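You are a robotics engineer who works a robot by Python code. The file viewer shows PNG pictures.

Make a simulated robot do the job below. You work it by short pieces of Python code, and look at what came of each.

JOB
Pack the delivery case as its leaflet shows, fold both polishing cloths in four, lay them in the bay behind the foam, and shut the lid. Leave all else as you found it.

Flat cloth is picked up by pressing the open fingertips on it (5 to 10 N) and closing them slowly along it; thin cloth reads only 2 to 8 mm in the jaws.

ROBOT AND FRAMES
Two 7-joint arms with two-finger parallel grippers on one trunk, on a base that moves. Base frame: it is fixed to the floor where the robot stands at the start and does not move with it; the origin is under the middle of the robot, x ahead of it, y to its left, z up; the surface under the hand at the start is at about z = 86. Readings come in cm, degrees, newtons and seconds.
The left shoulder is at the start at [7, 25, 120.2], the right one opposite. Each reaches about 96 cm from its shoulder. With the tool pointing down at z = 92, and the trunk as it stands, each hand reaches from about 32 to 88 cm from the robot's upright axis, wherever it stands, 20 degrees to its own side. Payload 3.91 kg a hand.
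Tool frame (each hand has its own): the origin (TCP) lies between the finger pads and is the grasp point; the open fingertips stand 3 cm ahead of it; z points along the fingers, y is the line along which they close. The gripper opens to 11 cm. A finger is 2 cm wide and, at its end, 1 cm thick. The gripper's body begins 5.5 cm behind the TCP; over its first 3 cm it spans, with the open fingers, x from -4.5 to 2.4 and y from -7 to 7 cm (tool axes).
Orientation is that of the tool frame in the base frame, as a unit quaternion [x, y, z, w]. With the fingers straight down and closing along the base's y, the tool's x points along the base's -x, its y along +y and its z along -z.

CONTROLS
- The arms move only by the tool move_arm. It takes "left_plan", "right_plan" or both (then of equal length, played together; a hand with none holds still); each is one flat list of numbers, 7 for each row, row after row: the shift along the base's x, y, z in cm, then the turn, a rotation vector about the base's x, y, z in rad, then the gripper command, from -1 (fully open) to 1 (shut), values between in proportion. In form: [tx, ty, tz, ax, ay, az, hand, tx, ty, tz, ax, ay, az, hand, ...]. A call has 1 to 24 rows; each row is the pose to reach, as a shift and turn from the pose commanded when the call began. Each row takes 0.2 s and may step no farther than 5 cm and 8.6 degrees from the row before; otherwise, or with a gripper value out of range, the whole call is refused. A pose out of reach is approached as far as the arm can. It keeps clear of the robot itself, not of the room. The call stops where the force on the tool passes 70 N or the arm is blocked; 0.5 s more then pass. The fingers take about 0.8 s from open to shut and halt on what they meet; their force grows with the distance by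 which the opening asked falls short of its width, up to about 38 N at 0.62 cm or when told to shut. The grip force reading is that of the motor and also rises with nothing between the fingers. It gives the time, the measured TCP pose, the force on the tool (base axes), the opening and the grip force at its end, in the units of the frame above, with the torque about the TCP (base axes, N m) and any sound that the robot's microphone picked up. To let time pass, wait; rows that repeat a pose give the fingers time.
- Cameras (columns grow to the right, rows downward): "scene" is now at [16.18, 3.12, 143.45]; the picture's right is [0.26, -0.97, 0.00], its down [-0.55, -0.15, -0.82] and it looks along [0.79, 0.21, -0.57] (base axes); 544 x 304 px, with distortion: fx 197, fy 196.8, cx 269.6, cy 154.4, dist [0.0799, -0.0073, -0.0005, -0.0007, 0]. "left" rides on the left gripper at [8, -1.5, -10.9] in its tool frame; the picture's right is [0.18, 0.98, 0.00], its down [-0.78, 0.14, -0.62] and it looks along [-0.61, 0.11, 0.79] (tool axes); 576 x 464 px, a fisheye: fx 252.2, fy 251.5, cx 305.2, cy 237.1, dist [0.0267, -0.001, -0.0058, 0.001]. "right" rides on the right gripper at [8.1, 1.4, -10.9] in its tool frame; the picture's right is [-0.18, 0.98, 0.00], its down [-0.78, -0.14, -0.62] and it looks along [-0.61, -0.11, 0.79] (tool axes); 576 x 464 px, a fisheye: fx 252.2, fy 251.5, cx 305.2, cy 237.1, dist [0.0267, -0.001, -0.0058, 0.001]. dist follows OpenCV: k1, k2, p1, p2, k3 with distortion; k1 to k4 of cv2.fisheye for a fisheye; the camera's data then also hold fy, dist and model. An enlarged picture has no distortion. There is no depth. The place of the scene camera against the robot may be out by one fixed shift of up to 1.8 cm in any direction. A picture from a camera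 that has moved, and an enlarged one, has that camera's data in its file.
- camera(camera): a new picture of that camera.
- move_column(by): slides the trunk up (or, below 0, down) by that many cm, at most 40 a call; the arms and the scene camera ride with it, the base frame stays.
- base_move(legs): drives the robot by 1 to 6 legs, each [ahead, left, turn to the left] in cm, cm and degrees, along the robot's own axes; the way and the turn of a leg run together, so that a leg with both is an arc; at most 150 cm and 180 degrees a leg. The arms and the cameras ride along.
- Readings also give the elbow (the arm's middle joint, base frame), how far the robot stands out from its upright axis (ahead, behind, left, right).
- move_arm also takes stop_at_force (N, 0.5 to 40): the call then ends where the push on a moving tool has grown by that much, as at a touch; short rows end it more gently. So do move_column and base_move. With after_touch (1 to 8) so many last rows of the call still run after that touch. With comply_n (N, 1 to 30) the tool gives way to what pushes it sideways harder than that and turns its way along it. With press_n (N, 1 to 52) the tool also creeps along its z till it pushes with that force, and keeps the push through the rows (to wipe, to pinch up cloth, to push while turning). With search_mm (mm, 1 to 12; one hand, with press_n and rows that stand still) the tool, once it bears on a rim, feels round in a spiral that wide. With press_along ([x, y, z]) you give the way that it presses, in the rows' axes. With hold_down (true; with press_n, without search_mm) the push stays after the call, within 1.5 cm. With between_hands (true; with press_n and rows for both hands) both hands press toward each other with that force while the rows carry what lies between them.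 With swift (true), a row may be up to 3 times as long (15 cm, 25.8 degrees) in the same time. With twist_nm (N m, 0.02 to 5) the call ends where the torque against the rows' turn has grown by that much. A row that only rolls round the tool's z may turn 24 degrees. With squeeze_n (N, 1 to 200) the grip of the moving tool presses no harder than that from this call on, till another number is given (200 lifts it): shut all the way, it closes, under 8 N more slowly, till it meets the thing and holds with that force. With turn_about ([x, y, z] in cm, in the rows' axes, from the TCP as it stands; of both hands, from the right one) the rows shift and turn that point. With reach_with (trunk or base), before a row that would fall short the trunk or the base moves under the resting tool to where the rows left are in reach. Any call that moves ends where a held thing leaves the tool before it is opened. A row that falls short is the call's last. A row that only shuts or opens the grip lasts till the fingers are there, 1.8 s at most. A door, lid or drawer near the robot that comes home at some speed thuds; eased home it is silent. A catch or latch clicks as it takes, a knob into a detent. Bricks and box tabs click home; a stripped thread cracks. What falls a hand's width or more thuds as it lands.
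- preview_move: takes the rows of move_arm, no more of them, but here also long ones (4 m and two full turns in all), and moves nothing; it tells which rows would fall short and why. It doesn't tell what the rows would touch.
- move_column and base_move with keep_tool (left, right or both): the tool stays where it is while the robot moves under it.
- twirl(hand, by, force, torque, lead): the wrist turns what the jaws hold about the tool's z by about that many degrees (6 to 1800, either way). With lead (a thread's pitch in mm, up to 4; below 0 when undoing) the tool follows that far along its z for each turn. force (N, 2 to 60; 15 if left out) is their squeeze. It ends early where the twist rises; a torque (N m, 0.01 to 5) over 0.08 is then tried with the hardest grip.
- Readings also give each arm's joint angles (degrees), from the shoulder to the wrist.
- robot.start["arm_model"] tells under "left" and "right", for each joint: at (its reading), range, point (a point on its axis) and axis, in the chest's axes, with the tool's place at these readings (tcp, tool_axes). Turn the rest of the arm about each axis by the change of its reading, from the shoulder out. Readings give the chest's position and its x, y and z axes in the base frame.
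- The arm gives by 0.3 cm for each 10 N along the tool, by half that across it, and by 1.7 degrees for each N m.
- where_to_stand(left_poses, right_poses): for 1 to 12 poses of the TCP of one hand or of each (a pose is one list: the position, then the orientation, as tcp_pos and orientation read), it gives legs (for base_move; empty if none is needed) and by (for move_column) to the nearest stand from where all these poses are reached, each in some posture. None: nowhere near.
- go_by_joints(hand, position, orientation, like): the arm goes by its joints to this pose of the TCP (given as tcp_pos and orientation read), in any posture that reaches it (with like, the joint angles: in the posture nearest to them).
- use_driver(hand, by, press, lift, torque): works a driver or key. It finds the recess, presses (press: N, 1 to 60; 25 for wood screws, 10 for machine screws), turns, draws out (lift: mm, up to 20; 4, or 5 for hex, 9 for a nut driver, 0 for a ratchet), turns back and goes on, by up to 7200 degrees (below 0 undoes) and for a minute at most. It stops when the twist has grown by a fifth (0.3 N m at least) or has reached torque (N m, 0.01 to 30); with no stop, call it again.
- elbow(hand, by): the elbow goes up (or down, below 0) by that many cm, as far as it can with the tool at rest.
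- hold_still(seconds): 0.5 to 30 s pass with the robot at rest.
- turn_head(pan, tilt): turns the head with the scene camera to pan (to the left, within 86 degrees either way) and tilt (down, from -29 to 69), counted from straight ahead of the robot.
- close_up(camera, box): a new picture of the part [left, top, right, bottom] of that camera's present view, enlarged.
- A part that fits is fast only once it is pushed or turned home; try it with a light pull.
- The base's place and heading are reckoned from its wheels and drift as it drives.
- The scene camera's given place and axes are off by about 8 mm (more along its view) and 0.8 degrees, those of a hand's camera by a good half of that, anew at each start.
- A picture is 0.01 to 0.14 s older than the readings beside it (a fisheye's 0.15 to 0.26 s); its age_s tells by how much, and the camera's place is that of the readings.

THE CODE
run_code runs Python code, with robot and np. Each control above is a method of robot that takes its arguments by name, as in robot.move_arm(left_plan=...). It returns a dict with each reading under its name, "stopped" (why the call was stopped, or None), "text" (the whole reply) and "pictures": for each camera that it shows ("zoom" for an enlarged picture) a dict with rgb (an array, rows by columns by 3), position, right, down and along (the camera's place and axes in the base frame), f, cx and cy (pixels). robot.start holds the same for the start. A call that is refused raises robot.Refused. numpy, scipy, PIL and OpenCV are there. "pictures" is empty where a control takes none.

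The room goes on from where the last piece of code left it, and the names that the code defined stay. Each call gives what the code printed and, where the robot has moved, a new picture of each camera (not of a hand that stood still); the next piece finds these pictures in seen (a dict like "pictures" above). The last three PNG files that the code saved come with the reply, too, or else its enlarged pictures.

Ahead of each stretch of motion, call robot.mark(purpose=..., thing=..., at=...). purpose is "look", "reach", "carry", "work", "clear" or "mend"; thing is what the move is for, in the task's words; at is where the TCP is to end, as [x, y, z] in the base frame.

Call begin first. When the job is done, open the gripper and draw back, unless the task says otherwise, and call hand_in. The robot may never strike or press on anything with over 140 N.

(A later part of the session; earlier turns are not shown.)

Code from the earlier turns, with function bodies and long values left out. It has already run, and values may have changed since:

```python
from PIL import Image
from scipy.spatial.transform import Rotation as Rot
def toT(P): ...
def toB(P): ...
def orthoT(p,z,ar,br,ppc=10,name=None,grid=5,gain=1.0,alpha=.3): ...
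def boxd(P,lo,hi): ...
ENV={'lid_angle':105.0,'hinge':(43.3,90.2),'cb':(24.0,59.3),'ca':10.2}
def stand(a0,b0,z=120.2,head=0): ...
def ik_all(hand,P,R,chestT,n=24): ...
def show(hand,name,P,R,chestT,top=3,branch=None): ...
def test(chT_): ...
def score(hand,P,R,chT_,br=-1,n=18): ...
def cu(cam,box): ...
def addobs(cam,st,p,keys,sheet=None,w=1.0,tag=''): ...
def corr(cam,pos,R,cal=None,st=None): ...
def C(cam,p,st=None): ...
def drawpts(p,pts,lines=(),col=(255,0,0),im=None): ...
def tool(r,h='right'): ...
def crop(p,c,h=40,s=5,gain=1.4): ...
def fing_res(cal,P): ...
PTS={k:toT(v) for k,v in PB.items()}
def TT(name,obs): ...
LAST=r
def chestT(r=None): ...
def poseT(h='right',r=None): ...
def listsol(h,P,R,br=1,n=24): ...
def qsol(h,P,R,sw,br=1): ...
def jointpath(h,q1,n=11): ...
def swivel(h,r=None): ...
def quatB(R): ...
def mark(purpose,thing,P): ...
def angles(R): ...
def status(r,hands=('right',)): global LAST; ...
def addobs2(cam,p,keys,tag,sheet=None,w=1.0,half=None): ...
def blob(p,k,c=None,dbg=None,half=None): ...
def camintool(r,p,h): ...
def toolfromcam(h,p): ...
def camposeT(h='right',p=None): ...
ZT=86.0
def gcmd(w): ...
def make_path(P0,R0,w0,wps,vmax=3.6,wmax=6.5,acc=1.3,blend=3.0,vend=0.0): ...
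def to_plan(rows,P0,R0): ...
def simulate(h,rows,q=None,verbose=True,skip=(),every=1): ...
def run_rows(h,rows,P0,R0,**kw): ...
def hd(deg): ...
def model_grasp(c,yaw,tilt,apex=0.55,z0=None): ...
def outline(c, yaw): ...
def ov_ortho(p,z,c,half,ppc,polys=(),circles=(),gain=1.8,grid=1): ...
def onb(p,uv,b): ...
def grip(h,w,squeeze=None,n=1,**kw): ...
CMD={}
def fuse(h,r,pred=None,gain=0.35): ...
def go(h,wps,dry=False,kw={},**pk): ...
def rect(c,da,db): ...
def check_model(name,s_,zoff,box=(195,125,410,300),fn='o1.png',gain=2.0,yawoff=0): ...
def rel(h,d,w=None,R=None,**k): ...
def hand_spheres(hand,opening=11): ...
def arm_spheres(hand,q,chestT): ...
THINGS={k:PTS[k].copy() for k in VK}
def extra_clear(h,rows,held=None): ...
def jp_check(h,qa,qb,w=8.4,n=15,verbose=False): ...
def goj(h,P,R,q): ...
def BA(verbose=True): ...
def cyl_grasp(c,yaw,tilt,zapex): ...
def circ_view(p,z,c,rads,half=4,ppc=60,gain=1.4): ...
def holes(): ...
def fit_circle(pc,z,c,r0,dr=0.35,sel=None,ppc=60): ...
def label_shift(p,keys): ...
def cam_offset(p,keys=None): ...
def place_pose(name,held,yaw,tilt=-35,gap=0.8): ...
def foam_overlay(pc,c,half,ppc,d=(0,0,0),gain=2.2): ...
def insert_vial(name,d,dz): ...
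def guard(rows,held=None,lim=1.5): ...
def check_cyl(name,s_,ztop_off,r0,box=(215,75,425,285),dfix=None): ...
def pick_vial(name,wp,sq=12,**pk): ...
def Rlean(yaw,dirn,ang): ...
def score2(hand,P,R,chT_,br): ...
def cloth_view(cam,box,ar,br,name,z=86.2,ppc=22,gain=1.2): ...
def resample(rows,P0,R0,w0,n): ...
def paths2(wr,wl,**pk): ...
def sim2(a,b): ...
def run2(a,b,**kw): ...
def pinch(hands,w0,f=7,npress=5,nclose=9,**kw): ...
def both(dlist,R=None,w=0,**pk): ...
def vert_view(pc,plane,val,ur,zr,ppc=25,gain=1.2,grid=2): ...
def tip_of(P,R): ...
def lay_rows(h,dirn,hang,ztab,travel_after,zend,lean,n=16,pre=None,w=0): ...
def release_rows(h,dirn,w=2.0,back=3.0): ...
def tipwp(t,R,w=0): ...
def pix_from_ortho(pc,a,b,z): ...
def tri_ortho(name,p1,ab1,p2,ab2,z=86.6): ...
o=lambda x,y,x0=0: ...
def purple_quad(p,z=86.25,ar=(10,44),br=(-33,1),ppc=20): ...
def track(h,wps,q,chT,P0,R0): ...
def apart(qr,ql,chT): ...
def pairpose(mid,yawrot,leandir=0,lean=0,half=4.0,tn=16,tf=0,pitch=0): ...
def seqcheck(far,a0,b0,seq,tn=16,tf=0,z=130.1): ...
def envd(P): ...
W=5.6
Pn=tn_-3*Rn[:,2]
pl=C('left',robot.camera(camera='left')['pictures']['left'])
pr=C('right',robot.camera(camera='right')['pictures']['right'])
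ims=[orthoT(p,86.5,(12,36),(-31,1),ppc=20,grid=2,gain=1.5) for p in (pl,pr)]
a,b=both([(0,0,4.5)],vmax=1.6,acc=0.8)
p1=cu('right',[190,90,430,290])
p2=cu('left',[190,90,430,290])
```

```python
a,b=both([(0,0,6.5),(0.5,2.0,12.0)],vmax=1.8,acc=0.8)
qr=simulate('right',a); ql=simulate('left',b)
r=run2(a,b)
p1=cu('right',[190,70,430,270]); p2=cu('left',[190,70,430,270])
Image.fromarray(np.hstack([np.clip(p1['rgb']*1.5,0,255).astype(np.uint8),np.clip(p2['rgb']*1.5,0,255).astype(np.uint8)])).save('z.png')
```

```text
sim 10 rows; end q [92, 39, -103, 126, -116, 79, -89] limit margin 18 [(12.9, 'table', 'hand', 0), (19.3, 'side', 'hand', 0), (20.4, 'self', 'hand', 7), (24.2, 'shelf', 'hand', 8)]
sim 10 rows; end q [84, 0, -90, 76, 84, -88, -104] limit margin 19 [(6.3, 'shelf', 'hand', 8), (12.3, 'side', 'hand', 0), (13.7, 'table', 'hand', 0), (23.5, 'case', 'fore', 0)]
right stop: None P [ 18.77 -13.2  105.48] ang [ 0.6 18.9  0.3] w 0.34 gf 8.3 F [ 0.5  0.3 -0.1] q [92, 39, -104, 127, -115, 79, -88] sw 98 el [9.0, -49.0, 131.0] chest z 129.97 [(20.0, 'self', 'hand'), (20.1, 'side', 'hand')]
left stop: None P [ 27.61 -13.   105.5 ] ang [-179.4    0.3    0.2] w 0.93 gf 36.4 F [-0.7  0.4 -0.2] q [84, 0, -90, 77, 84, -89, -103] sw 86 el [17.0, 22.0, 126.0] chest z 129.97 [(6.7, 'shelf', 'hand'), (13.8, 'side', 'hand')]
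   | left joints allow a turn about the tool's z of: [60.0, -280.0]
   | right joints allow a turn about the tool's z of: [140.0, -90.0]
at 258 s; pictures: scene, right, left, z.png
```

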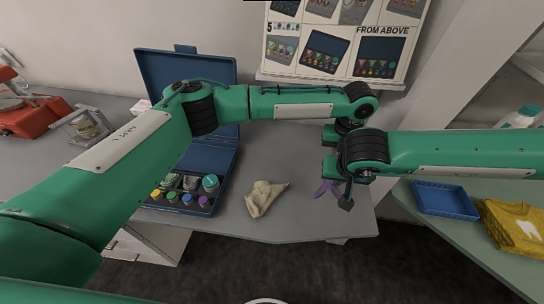

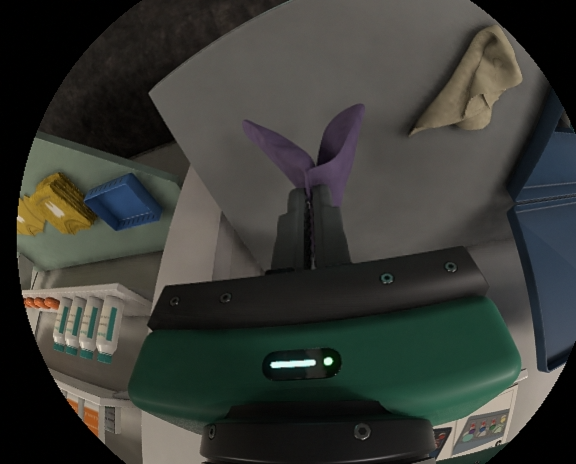

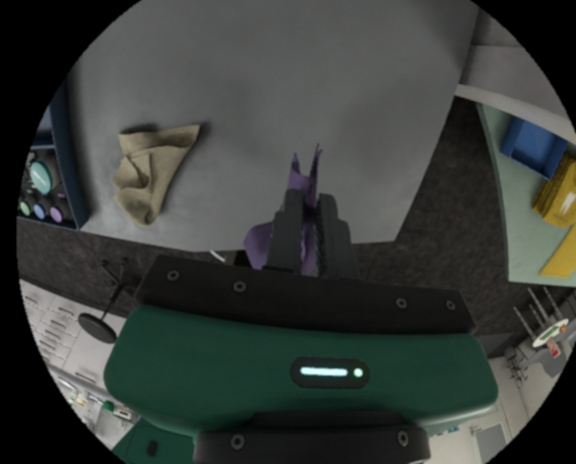

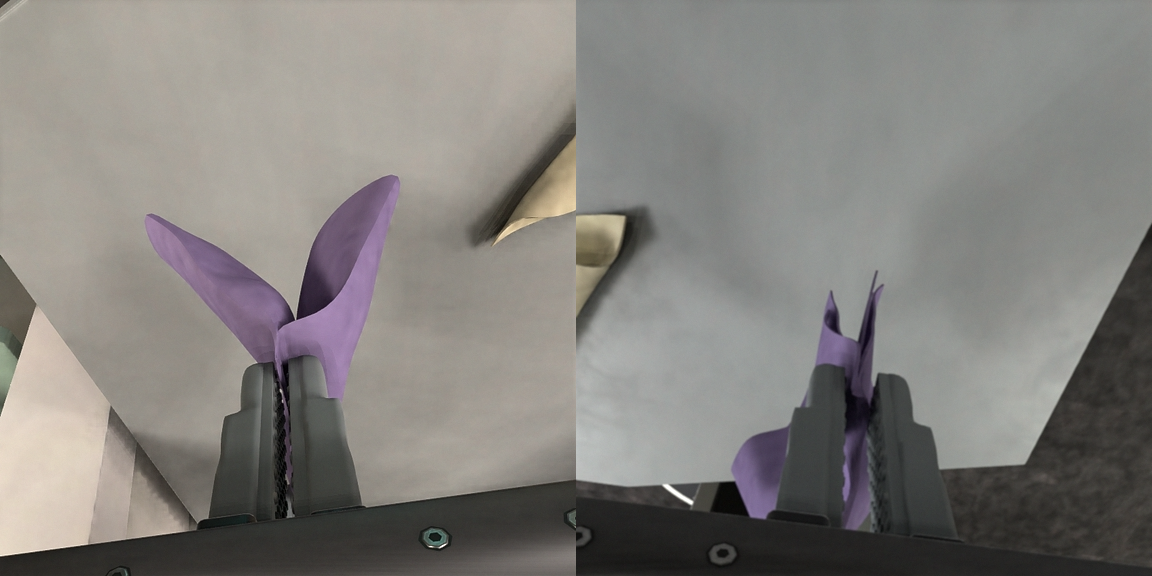

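```python
pz=cu('scene',[300,160,370,215]); Image.fromarray(np.clip(pz['rgb']*1.4,0,255).astype(np.uint8)).save('s.png'); print(pz['rgb'].shape)
p1=cu('right',[225,80,385,240]); p2=cu('left',[225,120,385,280])
Image.fromarray(np.hstack([np.clip(p1['rgb']*1.5,0,255).astype(np.uint8),np.clip(p2['rgb']*1.7,0,255).astype(np.uint8)])).save('z.png')
```

```text
(307, 544, 3)
at 258 s; pictures: s.png, z.png
```

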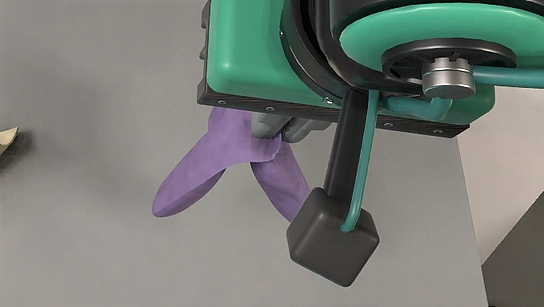

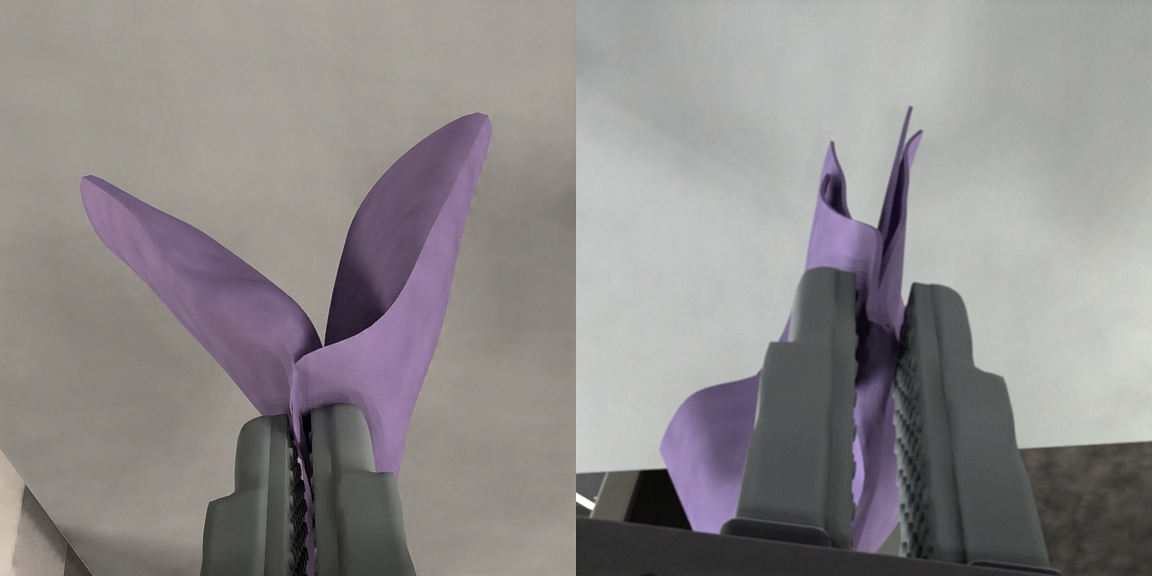

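```python
c1=C('right',p1); c2=C('left',p2); cs=C('scene',pz)
TT('left crease corner',[(c1,(484,116)),(cs,(156,215))])
TT('left crease corner 3',[(c1,(484,116)),(cs,(156,215)),(c2,(662-576,452))])
def ray_at_dist(pc,uv,P,d):
    o=np.array(pc['position'],float); v=np.array(pc['along'])+np.array(pc['right'])*(uv[0]-pc['cx'])/pc['f']+np.array(pc['down'])*(uv[1]-pc['cy'])/pc['f']; v/=np.linalg.norm(v)
    o=toT(o); v=toT(v); m=o-P; B=m@v; disc=B*B-(m@m-d*d); return o+v*(-B+np.sqrt(max(disc,0)))
tn=tip_of(*CMD['right']); tf=tip_of(*CMD['left']); print(tn,tf)
for d in (9,9.7,10.5):
    print(d,'L',np.round(ray_at_dist(c1,(484,116),tn,d),1),'R',np.round(ray_at_dist(c1,(86,178),tn,d),1),'far',[np.round(ray_at_dist(c2,(u-576,v),tf,d),1).tolist() for u,v in ((832,142),(910,107),(920,131))])
```

```text
left crease corner [17.37 -8.04 95.68] [0.03 0.03]
left crease corner 3 [17.52 -7.98 95.44] [0.02 0.1  0.1 ]
[ 19.81739791 -13.07885893 102.80582416] [ 27.71476389 -13.05864093 102.63523556]
9 L [17.4 -8.1 95.8] R [ 17.1 -17.4  95.4] far [[28.1, -11.8, 93.7], [29.5, -13.7, 93.8], [28.9, -14.1, 93.8]]
9.7 L [17.8 -7.9 94.9] R [ 17.5 -17.6  94.6] far [[27.9, -11.8, 93.0], [29.3, -13.8, 93.1], [28.7, -14.2, 93.1]]
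10.5 L [18.4 -7.6 93.9] R [ 18.  -17.9  93.7] far [[27.6, -11.9, 92.2], [29.0, -13.9, 92.3], [28.4, -14.3, 92.2]]
at 258 s; pictures: none, as the robot has not moved
```

```python
pl=C('left',robot.camera(camera='left')['pictures']['left']); psn=C('scene',robot.camera(camera='scene')['pictures']['scene'])
ims=[orthoT(p,0,(-160,60),(-60,140),ppc=3,grid=20,gain=1.6) for p in (pl,psn)]
Image.fromarray(np.hstack(ims)).save('o.png')
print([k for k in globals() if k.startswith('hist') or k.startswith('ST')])
def pairG(mid,yawrot=0,leandir=-90,lean=0,pitch=0):
    """rigid move of the present two-hand grip: returns {hand:(P,R)}"""
    G=Rot.from_rotvec(np.cross([0,0,1.],hd(leandir))*np.radians(lean)).as_matrix()@Rot.from_euler('z',yawrot,degrees=True).as_matrix()@Rot.from_euler('y',-pitch,degrees=True).as_matrix()
    return {h:(np.array(mid,float)+G@(PAIR[h][0]),G@PAIR[h][1]) for h in PAIR}
m0=(tip_of(*CMD['right'])+tip_of(*CMD['left']))/2; PAIR={h:(CMD[h][0]-m0,CMD[h][1]) for h in CMD}; print(m0)
def seq2(a0,b0,seq):
    ch=chestT(); d=np.array([a0+0.45,b0,ch[0][2]])-ch[0]; ch2=(ch[0]+d,ch[1]); qs={h:np.array(LAST[h+'_joint angles']) for h in CMD}; cur={h:(CMD[h][0]+d,CMD[h][1]) for h in CMD}
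    for s in seq:
        g=pairG(*s); print(s)
        for h in ('right','left'):
            qs[h],mm,e,w=track(h,[(*g[h],0)],qs[h],ch2,*cur[h]); cur[h]=g[h]
            print('   ',h,np.round(qs[h]).astype(int).tolist(),'m',mm,'e',e,w,end=' '); extra_clear(h,[(*g[h],0.9)])
        print('    apart',apart(qs['right'],qs['left'],ch2))
seq2(-30.2,31,[((32,52,102),0,-90,35,6),((32,40,94),0,-90,35,10),((32,30.5,90.0),4,-90,32,12)])
```

```text
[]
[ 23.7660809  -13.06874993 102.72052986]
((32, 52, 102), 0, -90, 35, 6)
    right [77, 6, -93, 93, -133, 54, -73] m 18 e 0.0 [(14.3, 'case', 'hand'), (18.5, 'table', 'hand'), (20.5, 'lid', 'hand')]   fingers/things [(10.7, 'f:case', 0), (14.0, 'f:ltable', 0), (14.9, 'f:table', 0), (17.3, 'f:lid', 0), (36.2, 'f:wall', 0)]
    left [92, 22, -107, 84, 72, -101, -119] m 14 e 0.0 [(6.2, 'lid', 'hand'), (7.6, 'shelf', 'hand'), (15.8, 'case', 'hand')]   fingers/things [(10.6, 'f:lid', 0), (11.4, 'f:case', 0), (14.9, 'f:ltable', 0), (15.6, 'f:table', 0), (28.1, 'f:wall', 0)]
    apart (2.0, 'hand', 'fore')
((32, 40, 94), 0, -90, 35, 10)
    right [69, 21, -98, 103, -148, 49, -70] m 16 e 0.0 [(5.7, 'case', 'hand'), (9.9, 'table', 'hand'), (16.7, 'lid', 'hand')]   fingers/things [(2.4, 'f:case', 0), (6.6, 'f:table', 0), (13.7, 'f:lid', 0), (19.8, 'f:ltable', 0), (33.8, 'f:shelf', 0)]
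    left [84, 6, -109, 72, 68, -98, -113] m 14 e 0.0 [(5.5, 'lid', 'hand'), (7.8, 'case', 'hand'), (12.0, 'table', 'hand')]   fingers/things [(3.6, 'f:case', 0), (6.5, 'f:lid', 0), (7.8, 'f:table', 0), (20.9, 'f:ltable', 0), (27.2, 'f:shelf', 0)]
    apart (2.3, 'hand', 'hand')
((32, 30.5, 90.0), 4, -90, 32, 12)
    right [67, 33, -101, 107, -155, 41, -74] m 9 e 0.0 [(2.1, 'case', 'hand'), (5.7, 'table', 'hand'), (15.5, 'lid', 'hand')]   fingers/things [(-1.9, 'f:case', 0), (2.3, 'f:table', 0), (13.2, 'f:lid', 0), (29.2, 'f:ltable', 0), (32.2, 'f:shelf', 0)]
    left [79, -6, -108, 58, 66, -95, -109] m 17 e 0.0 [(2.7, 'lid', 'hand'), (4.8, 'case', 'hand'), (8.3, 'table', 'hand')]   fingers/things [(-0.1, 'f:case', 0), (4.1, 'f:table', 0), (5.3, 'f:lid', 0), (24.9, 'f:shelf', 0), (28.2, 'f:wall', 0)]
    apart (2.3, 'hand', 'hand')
at 258 s; pictures: o.png
```

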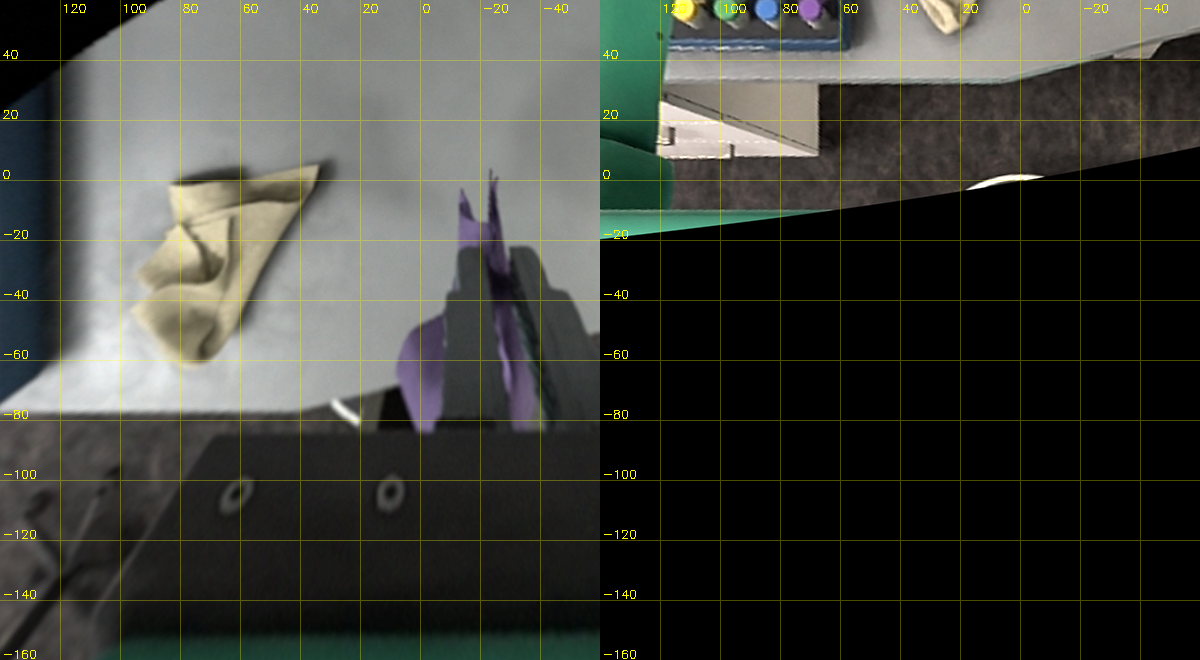

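```python
_envd2=envd
def envd(P):
    out=_envd2(P); b0,b1=ENV['cb']; a0=ENV['ca']; a1=ENV['hinge'][0]; ad=a0+16.0
    out['case']=np.min([boxd(P,(a0,b0,ZT),(ad-.4,b1,90.2)),boxd(P,(ad-.4,b0,ZT),(ad,b1,89.5)),boxd(P,(a0,b0,ZT),(a1,b1,86.85)),boxd(P,(a0,b0,ZT),(a1,b0+.7,90.2)),boxd(P,(a0,b1-.7,ZT),(a1,b1,90.2)),boxd(P,(a1-.6,b0,ZT),(a1,b1,90.2))],axis=0)
    return out
mark('carry','purple polishing cloth',CMD['right'][0]+[0,31.5,0])
r=robot.base_move(legs=[[0,31.5,0]]); status(r,('right','left'))
for h in CMD: fuse(h,r)
print(chestT(), r['text'][-600:])
```

```text
right stop: None P [ 18.83  18.04 105.41] ang [ 0.6 18.9  0.4] w 0.34 gf 7.7 F [ 0.4 -0.4  0.1] q [92, 39, -104, 127, -115, 79, -88] sw 98 el [9.0, -18.0, 131.0] chest z 129.84 [(20.1, 'case', 'hand'), (20.1, 'self', 'hand')]
left stop: None P [ 27.58  18.08 105.6 ] ang [-179.3    0.3   -0.2] w 0.93 gf 36.6 F [-0.8 -0.9  0.3] q [84, 0, -90, 76, 84, -89, -103] sw 86 el [17.0, 54.0, 126.0] chest z 129.84 [(7.3, 'shelf', 'hand'), (11.3, 'lid', 'hand')]
(array([-29.57896831,  30.41190448, 129.84      ]), array([[ 9.99990986e-01, -5.27085823e-04,  4.27943134e-03],
       [ 5.27085823e-04,  9.99990986e-01, -2.90800058e-03],
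       [-4.30000000e-03,  2.90000000e-03,  1.00000000e+00]])) 5.62]
right_tcp_pos: [22.8, 12.66, 105.41]
right_orientation: [0.122, 0.979, -0.017, 0.163]
right_wrist_force: [0.3, -0.5, 0.1]
right_wrist_torque: [0.01, 0.0, -0.01]
right_grip_width: 0.34
right_grasp_force: 7.7
right_joint angles: [92.5, 39.2, -103.8, 127.1, -115.3, 78.8, -88.5]
right_elbow: [4.0, -19.83, 130.99]
trunk travel left (down, up): [-73.5, 20.5]
robot x, y, heading: [-21.11, 37.67, -14.7]
stands out: [68.6, 29.0, 30.6, 56.7]
chest position: [-20.88, 36.93, 129.84]
chest axes: [[0.9673, -0.2536, -0.0043], [0.2536, 0.9673, 0.0029], [0.0034, -0.0039, 1.0]]
head pan, tilt: [9.0, 47.9]
at 261 s; pictures: scene, right, left
```

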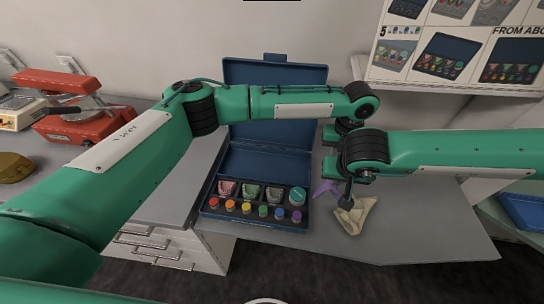

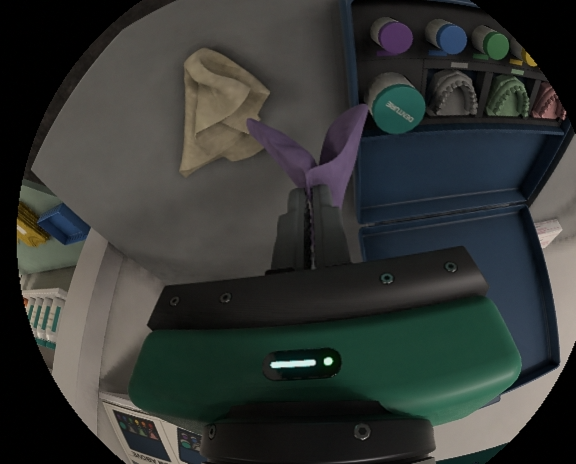

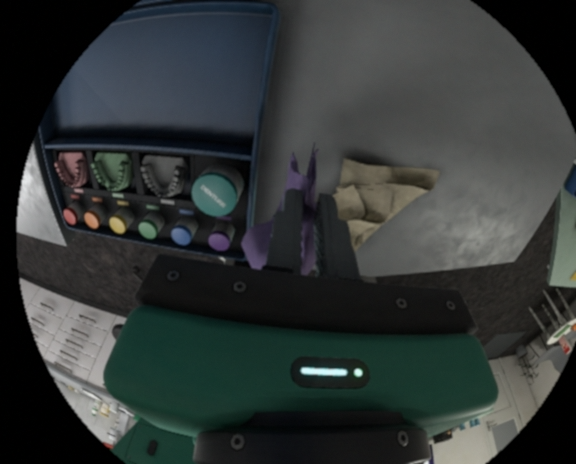

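```python
pl=C('left',seen['left']); pr=C('right',seen['right']); psn=C('scene',seen['scene'])
ims=[orthoT(p,90.2,(6,46),(18,64),ppc=12,grid=2,gain=1.8) for p in (pl,pr,psn)]
Image.fromarray(np.hstack(ims)).save('o.png')
print({k:np.round(v,2) for k,v in PTS.items() if k.startswith('L')}); print(THINGS)
```

```text
{'Lred': array([15.64, 55.92, 88.27]), 'Lorange': array([15.64, 50.33, 88.27]), 'Lyellow': array([15.64, 44.74, 88.27]), 'Lgreen': array([15.63, 39.15, 88.27]), 'Lblue': array([15.63, 33.55, 88.27]), 'Lpurple': array([15.62, 27.97, 88.27]), 'Lpink': array([16.94, 54.43, 88.27]), 'Llgreen': array([16.93, 45.44, 88.27]), 'Lgrey': array([16.93, 36.45, 88.27])}
{}
at 261 s; pictures: o.png
```

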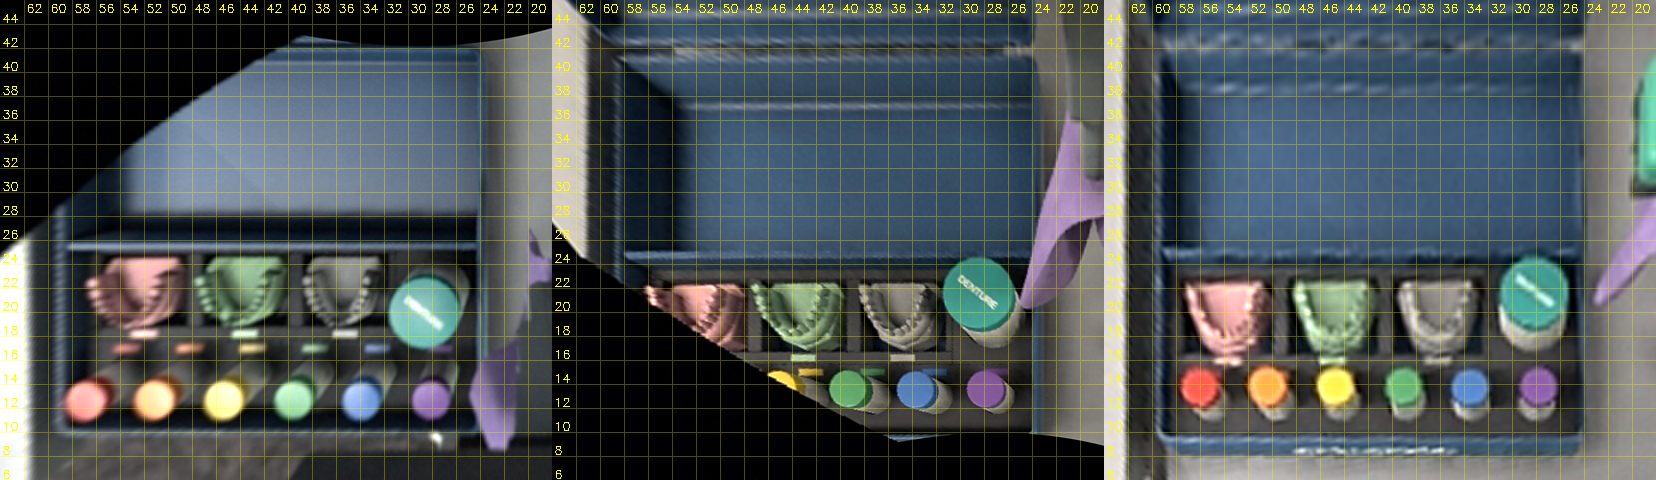

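```python
for n,p in (('L',pl),('R',pr),('S',psn)):
    for k in ('Lpink','Llgreen','Lgrey'):
        o=blob(p,k,PTS[k]+np.array([0,0.4,0]))
        if o is not None: print(n,k,np.round(o[0]-PTS[k],2))
THINGS={'Vjar':(20.8,28.3)}
for i in range(6): THINGS['V%d'%i]=(13.5,28.3+5.59*i)
m0=(tip_of(*CMD['right'])+tip_of(*CMD['left']))/2; PAIR={h:(CMD[h][0]-m0,CMD[h][1]) for h in CMD}; print(m0)
def pairpath(seq,**pk):
    gs=[pairG(*s) for s in seq]
    # common timing for both hands: interpolate the rigid pose of the pair
    Pc={h:CMD[h] for h in CMD}; G0=Pc['left'][1]@PAIR['left'][1].T; mid0=np.mean([Pc[h][0]-G0@PAIR[h][0] for h in Pc],0)
    wps=[(np.array(s[0],float),g['left'][1]@PAIR['left'][1].T,0) for s,g in zip(seq,gs)]
    rows=make_path(mid0,G0,0,wps,**pk)
    return tuple([(m+G@PAIR[h][0],G@PAIR[h][1],0) for m,G,_ in rows] for h in ('right','left'))
a,b=pairpath([((30,38,103.5),0,-90,18,4),((32,52,102),0,-90,35,8)],vmax=2.6,acc=0.7)
sim2(a,b); extra_clear('right',a); extra_clear('left',b)
```

```text
L Lpink [-0.06 -0.07  0.  ]
L Llgreen [-0.05 -0.11  0.  ]
L Lgrey [-0.04 -0.11  0.  ]
R Llgreen [-0.06 -0.39  0.  ]
R Lgrey [-0.04 -0.38  0.  ]
S Lpink [-0.   -0.12  0.  ]
S Llgreen [ 0.01 -0.04  0.  ]
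S Lgrey [ 0.01 -0.1   0.  ]
[ 23.71371006  18.24290204 102.59469104]
sim 18 rows; end q [77, 5, -94, 93, -137, 55, -71] limit margin 18 [(14.0, 'case', 'hand', 17), (18.2, 'table', 'hand', 17), (20.4, 'self', 'hand', 0), (20.7, 'lid', 'hand', 16)]
sim 18 rows; end q [92, 24, -107, 86, 70, -101, -119] limit margin 14 [(6.6, 'lid', 'hand', 13), (7.2, 'shelf', 'hand', 0), (16.9, 'case', 'hand', 17), (20.0, 'table', 'hand', 17)]
  hands apart (2.2, 0) elbows [ 16.   4. 120.] [ 14.  69. 131.]
   every row is in reach
  fingers/things [(10.2, 'f:case', 17), (11.6, 'Vjar', 6), (13.8, 'f:ltable', 17), (14.1, 'V0', 3), (14.1, 'f:table', 17)]
  fingers/things [(10.5, 'f:lid', 17), (12.2, 'f:case', 17), (13.5, 'Vjar', 2), (15.1, 'f:ltable', 17), (15.1, 'f:table', 17)]
at 263 s; pictures: scene
```

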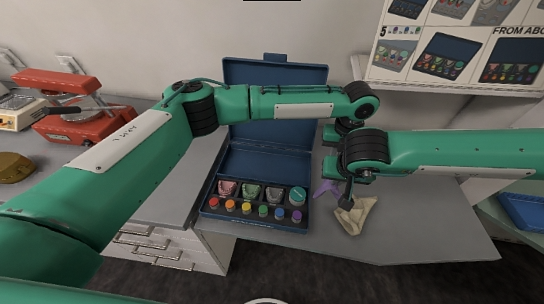

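```python
mark('carry','purple polishing cloth',a[-1][0])
r=run2(a,b)
pz=cu('scene',[205,135,295,205]); Image.fromarray(np.clip(pz['rgb']*1.5,0,255).astype(np.uint8)).save('s.png')
p1=cu('right',[200,70,420,290]); p2=cu('left',[200,70,420,290])
Image.fromarray(np.hstack([np.clip(p1['rgb']*1.7,0,255).astype(np.uint8),np.clip(p2['rgb']*1.7,0,255).astype(np.uint8)])).save('z.png')
```

```text
right stop: None P [ 26.64  50.92 103.76] ang [ 0.5 27.4 35. ] w 0.34 gf 7.1 F [0.2 0.3 0.2] q [77, 5, -94, 94, -137, 56, -70] sw 84 el [16.0, 4.0, 121.0] chest z 130.05 [(14.3, 'case', 'hand'), (18.5, 'table', 'hand')]
left stop: None P [ 35.36  50.12 104.8 ] ang [-179.1   -7.9  -34.8] w 0.93 gf 36.0 F [-0.3  0.2  0.9] q [92, 23, -107, 87, 70, -101, -118] sw 104 el [14.0, 70.0, 131.0] chest z 130.05 [(6.8, 'lid', 'hand'), (17.0, 'case', 'hand')]
   | left joints allow a turn about the tool's z of: [50.0, -150.0]
   | right joints allow a turn about the tool's z of: [90.0, -160.0]
at 268 s; pictures: scene, right, left, s.png, z.png
```

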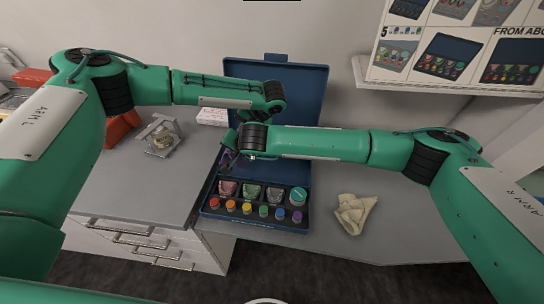

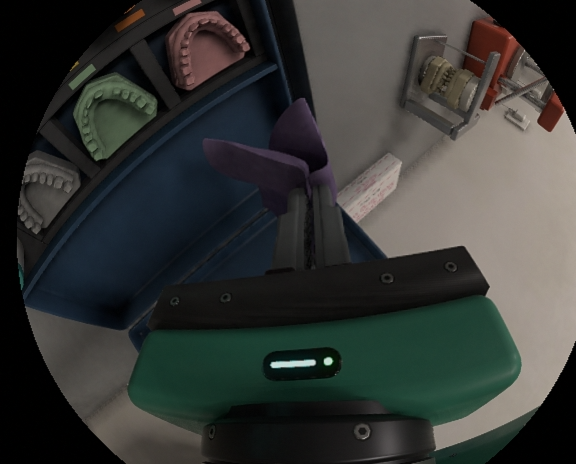

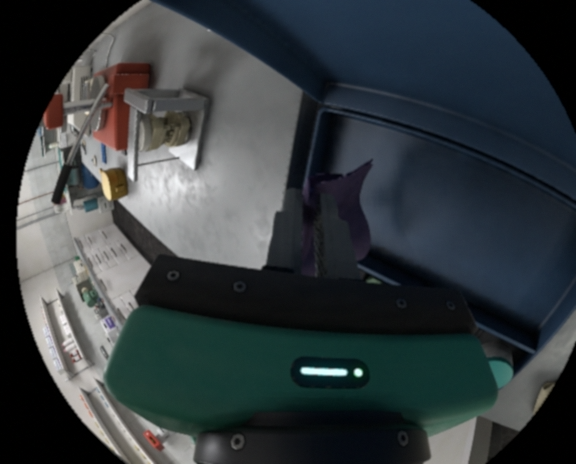

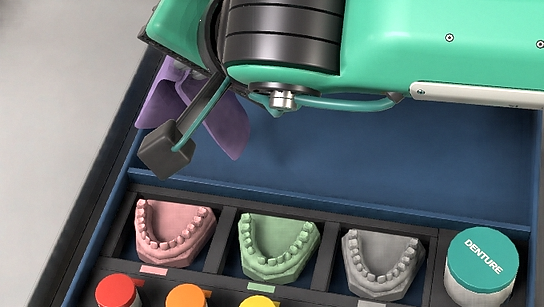

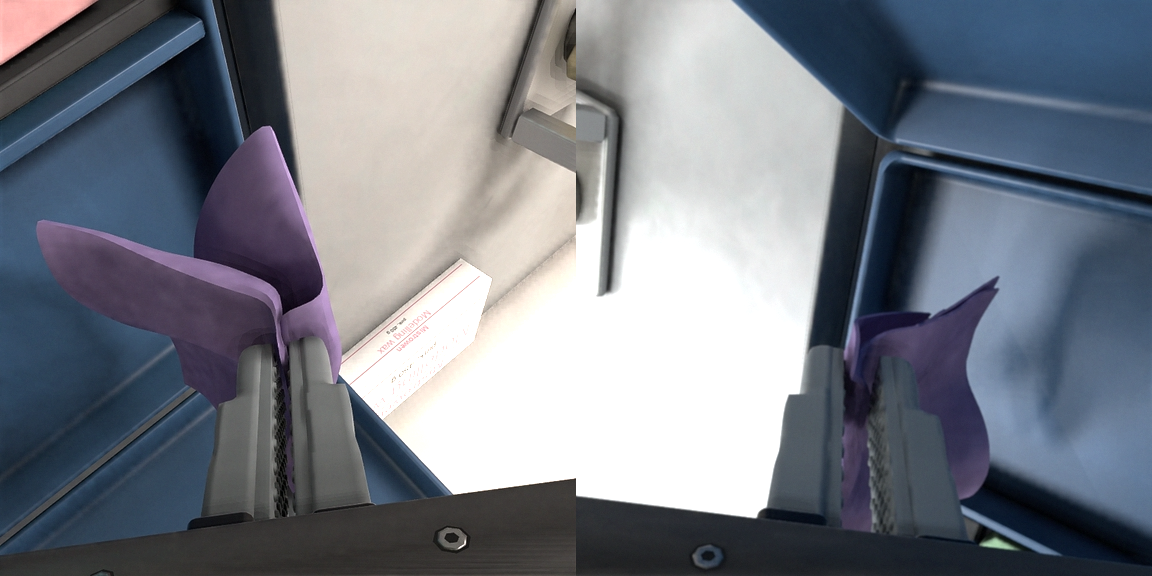

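```python
c1=C('right',p1); c2=C('left',p2); cs=C('scene',pz)
tn=tip_of(*CMD['right']); tf=tip_of(*CMD['left']); print(tn,tf)
TT('leading crease corner',[(c1,(38,224)),(cs,(236,159))])
TT('leading crease corner 3',[(c1,(38,224)),(cs,(236,159)),(c2,(968-576,498))])
TT('trailing crease corner',[(c1,(268,127)),(cs,(136,126))])
for d in (9,9.7,10.5):
    print(d,'lead',np.round(ray_at_dist(c1,(38,224),tn,d),1),'trail',np.round(ray_at_dist(c1,(268,127),tn,d),1),'far',[np.round(ray_at_dist(c2,(u-576,v),tf,d),1).tolist() for u,v in ((999,277),(997,291),(928,313))])
```

```text
[ 28.08561482  52.38462163 101.56272987] [ 35.86204666  51.71823844 102.41252071]
leading crease corner [27.77 50.04 89.87] [0.01 0.01]
leading crease corner 3 [26.96 49.78 91.03] [0.16 0.08 0.08]
trailing crease corner [25.24 57.1  96.05] [0. 0.]
9 lead [25.4 49.7 93.4] trail [26.3 58.  94.7] far [[38.5, 51.0, 93.9], [38.0, 50.9, 93.7], [36.2, 53.6, 93.6]]
9.7 lead [26.  49.8 92.4] trail [26.8 58.4 94.1] far [[38.4, 51.2, 93.1], [37.9, 51.1, 92.9], [36.1, 53.9, 93.0]]
10.5 lead [26.7 49.9 91.5] trail [27.4 58.9 93.3] far [[38.3, 51.4, 92.2], [37.7, 51.4, 92.1], [35.9, 54.2, 92.2]]
at 268 s; pictures: none, as the robot has not moved
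```

```python
seq=[((33.3,49.0,96.7),0,-90,35,8),((33.4,44.0,95.2),1,-90,35,9),((33.3,36.5,91.2),3,-90,35,11),((33.1,31.5,89.5),5,-90,34,12)]
a,b=pairpath(seq,vmax=1.7,acc=0.6,blend=2.0)
sim2(a,b); extra_clear('right',a,held=0.4); extra_clear('left',b,held=0.9)
for x,y in zip(a,b): print(np.round(tip_of(x[0],x[1]),1),np.round(tip_of(y[0],y[1]),1))
```

```text
sim 18 rows; end q [66, 32, -101, 104, -156, 38, -74] limit margin 8 [(0.9, 'case', 'hand', 15), (4.8, 'table', 'hand', 17), (13.9, 'lid', 'hand', 14), (18.7, 'ltable', 'hand', 4)]
sim 18 rows; end q [78, -7, -109, 56, 64, -96, -110] limit margin 14 [(1.4, 'lid', 'hand', 14), (3.8, 'case', 'hand', 15), (7.5, 'table', 'hand', 17), (11.2, 'shelf', 'hand', 14)]
  hands apart (2.2, 0) elbows [  9. -14. 115.] [ 16.  49. 121.]
   every row is in reach
  fingers/things [(1.0, 'f:case', 17), (1.4, 'Vjar', 14), (1.9, 'f:table', 17), (2.7, 'V0', 17), (4.8, 'V1', 13)]
  fingers/things [(2.8, 'f:case', 17), (3.6, 'f:table', 17), (4.2, 'f:lid', 17), (9.2, 'Vjar', 13), (13.7, 'f:ltable', 3)]
[ 28.2  52.2 101.2] [ 36.   51.5 102.1]
[ 28.4  51.7 100.3] [ 36.2  51.  101.2]
[28.7 50.9 99. ] [36.5 50.2 99.8]
[29.1 50.  97.5] [36.9 49.4 98.4]
[29.3 48.9 96.4] [37.1 48.3 97.3]
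[29.4 47.5 95.7] [37.2 46.9 96.6]
[29.5 45.9 95.2] [37.3 45.2 96.2]
[29.5 44.3 94.5] [37.3 43.7 95.6]
[29.5 42.7 93.8] [37.3 42.1 94.9]
[29.5 41.2 93. ] [37.2 40.7 94.2]
[29.5 39.7 92.1] [37.2 39.2 93.4]
[29.5 38.2 91.3] [37.2 37.7 92.7]
[29.4 36.7 90.5] [37.1 36.1 92. ]
[29.4 35.1 89.9] [37.1 34.6 91.4]
[29.3 33.6 89.3] [37.  33.2 91. ]
[29.3 32.6 89. ] [37.  32.2 90.6]
[29.3 31.9 88.7] [36.9 31.6 90.4]
[29.3 31.7 88.6] [36.9 31.3 90.4]
at 268 s; pictures: scene
```

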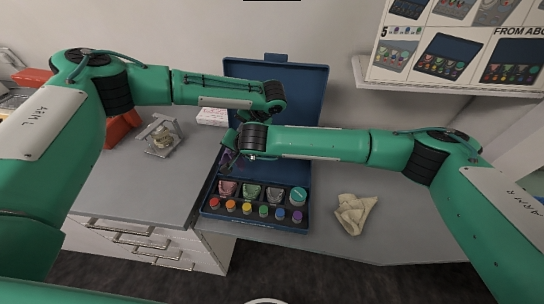

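```python
mark('carry','purple polishing cloth',a[-1][0])
a,b=pairpath([seq[0],seq[1],((33.3,40.0,93.0),2,-90,35,10)],vmax=1.7,acc=0.6,blend=2.0)
r=run2(a,b)
pz=cu('scene',[215,140,305,210]); Image.fromarray(np.clip(pz['rgb']*1.5,0,255).astype(np.uint8)).save('s.png')
p1=cu('right',[200,70,420,290]); p2=cu('left',[200,70,420,290])
Image.fromarray(np.hstack([np.clip(p1['rgb']*1.7,0,255).astype(np.uint8),np.clip(p2['rgb']*1.7,0,255).astype(np.uint8)])).save('z.png')
```

```text
right stop: None P [27.96 38.67 94.5 ] ang [ 3.6 30.8 35.1] w 0.34 gf 7.8 F [1.2 0.  0.1] q [69, 21, -98, 101, -148, 46, -72] sw 86 el [12.0, -7.0, 116.0] chest z 129.69 [(4.8, 'case', 'hand'), (9.0, 'table', 'hand')]
left stop: None P [36.62 37.95 95.96] ang [-176.8  -11.7  -35. ] w 0.92 gf 36.4 F [-1.  -0.2 -0.1] q [83, 6, -109, 70, 66, -98, -113] sw 103 el [16.0, 58.0, 124.0] chest z 129.69 [(4.4, 'lid', 'hand'), (8.6, 'case', 'hand')]
   | left joints allow a turn about the tool's z of: [60.0, -150.0]
   | right joints allow a turn about the tool's z of: [110.0, -150.0]
at 271 s; pictures: scene, right, left, s.png, z.png
```

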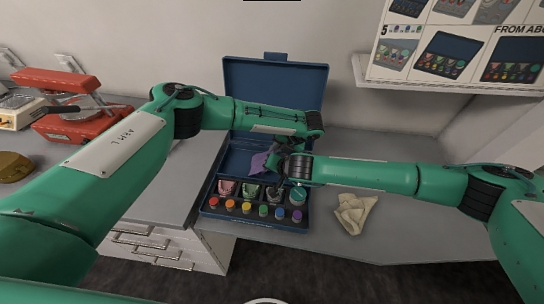

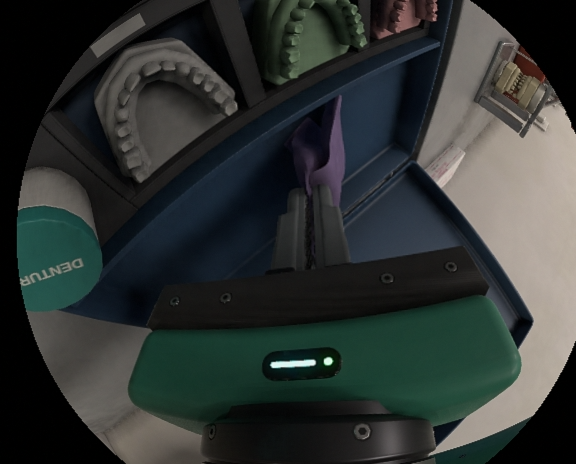

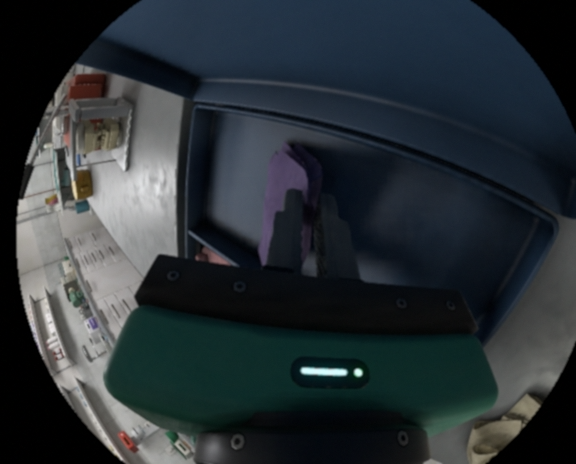

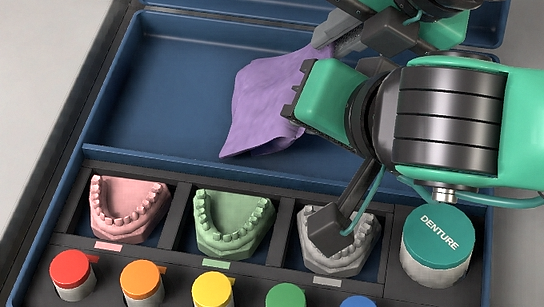

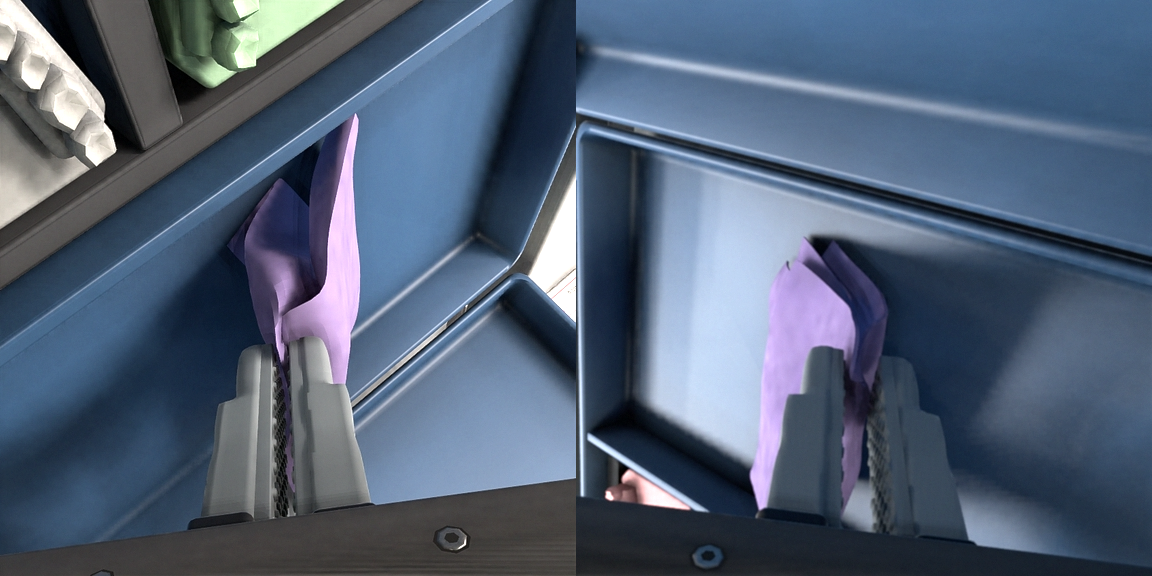

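```python
pz=cu('scene',[243,148,283,178]); Image.fromarray(np.clip(pz['rgb']*1.8,0,255).astype(np.uint8)).resize((1088,614),Image.LANCZOS).save('s.png')
p1=cu('right',[270,90,360,190]); p2=cu('left',[250,130,340,230])
g=lambda p,k:np.clip(255*(p['rgb']/255.)**0.7*k,0,255).astype(np.uint8)
Image.fromarray(np.hstack([g(p1,1.3),g(p2,1.3)])).save('z.png')
```

```text
at 271 s; pictures: s.png, z.png
```

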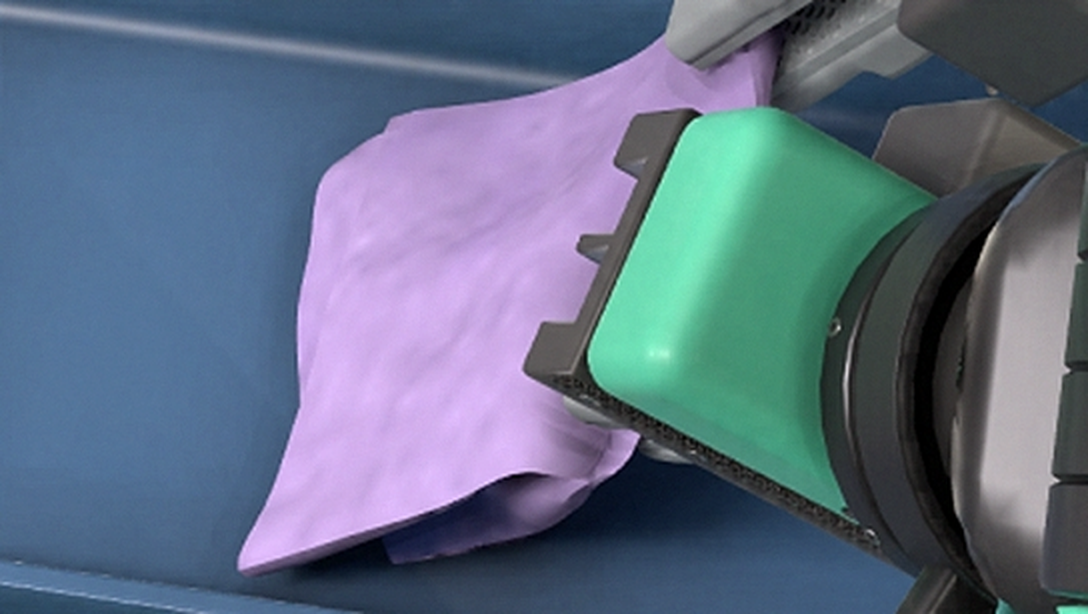

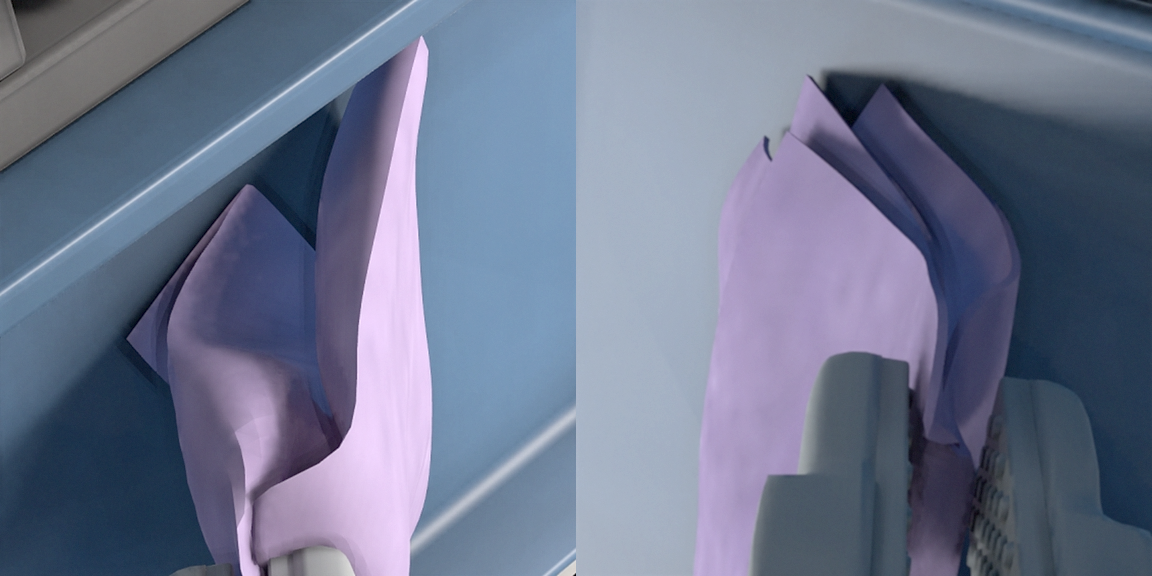

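```python
c1=C('right',p1); c2=C('left',p2); cs=C('scene',pz)
def ray_z(pc,uv,z):
    o=toT(np.array(pc['position'],float)); v=toT(np.array(pc['along'])+np.array(pc['right'])*(uv[0]-pc['cx'])/pc['f']+np.array(pc['down'])*(uv[1]-pc['cy'])/pc['f'])
    return o+v*(z-o[2])/v[2]
print(tip_of(*CMD['right']),tip_of(*CMD['left']))
for n,uv in (('tuck tip',(128,338)),('tuck fold',(248,185)),('top crease corner',(421,37))): print(n,np.round(ray_z(c1,uv,87.2),1))
TT('top crease corner',[(c1,(421,37)),(cs,(240/2,570/2))]); TT('fold',[(c1,(248,185)),(cs,(392/2,563/2))])
for uv in ((765,138),(790,131),(809,76),(886,84),(722,215)): print(uv,np.round(ray_z(c2,(uv[0]-576,uv[1]),87.2),1))
```

```text
[29.42945846 40.28199188 92.38877939] [37.18434071 39.69716178 93.63020058]
tuck tip [29.5 42.2 87.2]
tuck fold [28.4 44.8 87.2]
top crease corner [28.  48.2 87.2]
top crease corner [27.21 47.48 87.96] [0.06 0.06]
fold [28.46 44.85 87.08] [0.06 0.06]
(765, 138) [38.7 48.  87.2]
(790, 131) [38.9 47.5 87.2]
(809, 76) [39.9 47.3 87.2]
(886, 84) [40.2 45.7 87.2]
(722, 215) [37.1 48.7 87.2]
at 271 s; pictures: none, as the robot has not moved
```

```python
seq=[((33.3,37.6,96.3),2,-90,35,10),((33.3,34.8,95.0),3,-90,35,10.5)]
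a,b=pairpath(seq,vmax=1.3,acc=0.6,blend=1.5)
qr=simulate('right',a); ql=simulate('left',b)
mark('carry','purple polishing cloth',(28,30,91))
r=run2(a,b)
pz=cu('scene',[245,140,305,185]); Image.fromarray(g(pz,1.4)).resize((1088,614),Image.LANCZOS).save('s.png')
p1=cu('right',[250,90,370,210]); p2=cu('left',[240,110,360,230])
Image.fromarray(np.hstack([g(p1,1.3),g(p2,1.3)])).save('z.png')
```

```text
sim 8 rows; end q [71, 29, -99, 106, -147, 43, -75] limit margin 16 [(4.8, 'case', 'hand', 0), (9.0, 'table', 'hand', 0), (15.0, 'lid', 'hand', 0), (23.0, 'shelf', 'fore', 3)]
sim 8 rows; end q [84, -1, -107, 64, 68, -100, -112] limit margin 15 [(2.2, 'lid', 'hand', 7), (8.7, 'case', 'hand', 0), (9.1, 'shelf', 'hand', 7), (11.3, 'table', 'hand', 0)]
right stop: None P [27.96 33.42 96.53] ang [ 4.4 31.8 35.4] w 0.34 gf 7.3 F [ 0.4 -0.2 -0.3] q [71, 29, -99, 107, -147, 43, -74] sw 88 el [11.0, -12.0, 118.0] chest z 129.98 [(6.6, 'case', 'hand'), (10.8, 'table', 'hand')]
left stop: None P [36.64 32.84 98.12] ang [-175.8  -12.7  -34.8] w 0.92 gf 35.7 F [-0.5 -0.4  0.3] q [84, -1, -107, 64, 67, -100, -112] sw 101 el [16.0, 53.0, 125.0] chest z 129.98 [(2.5, 'lid', 'hand'), (9.0, 'case', 'hand')]
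   | left joints allow a turn about the tool's z of: [60.0, -150.0]
   | right joints allow a turn about the tool's z of: [110.0, -140.0]
at 273 s; pictures: scene, right, left, s.png, z.png
```

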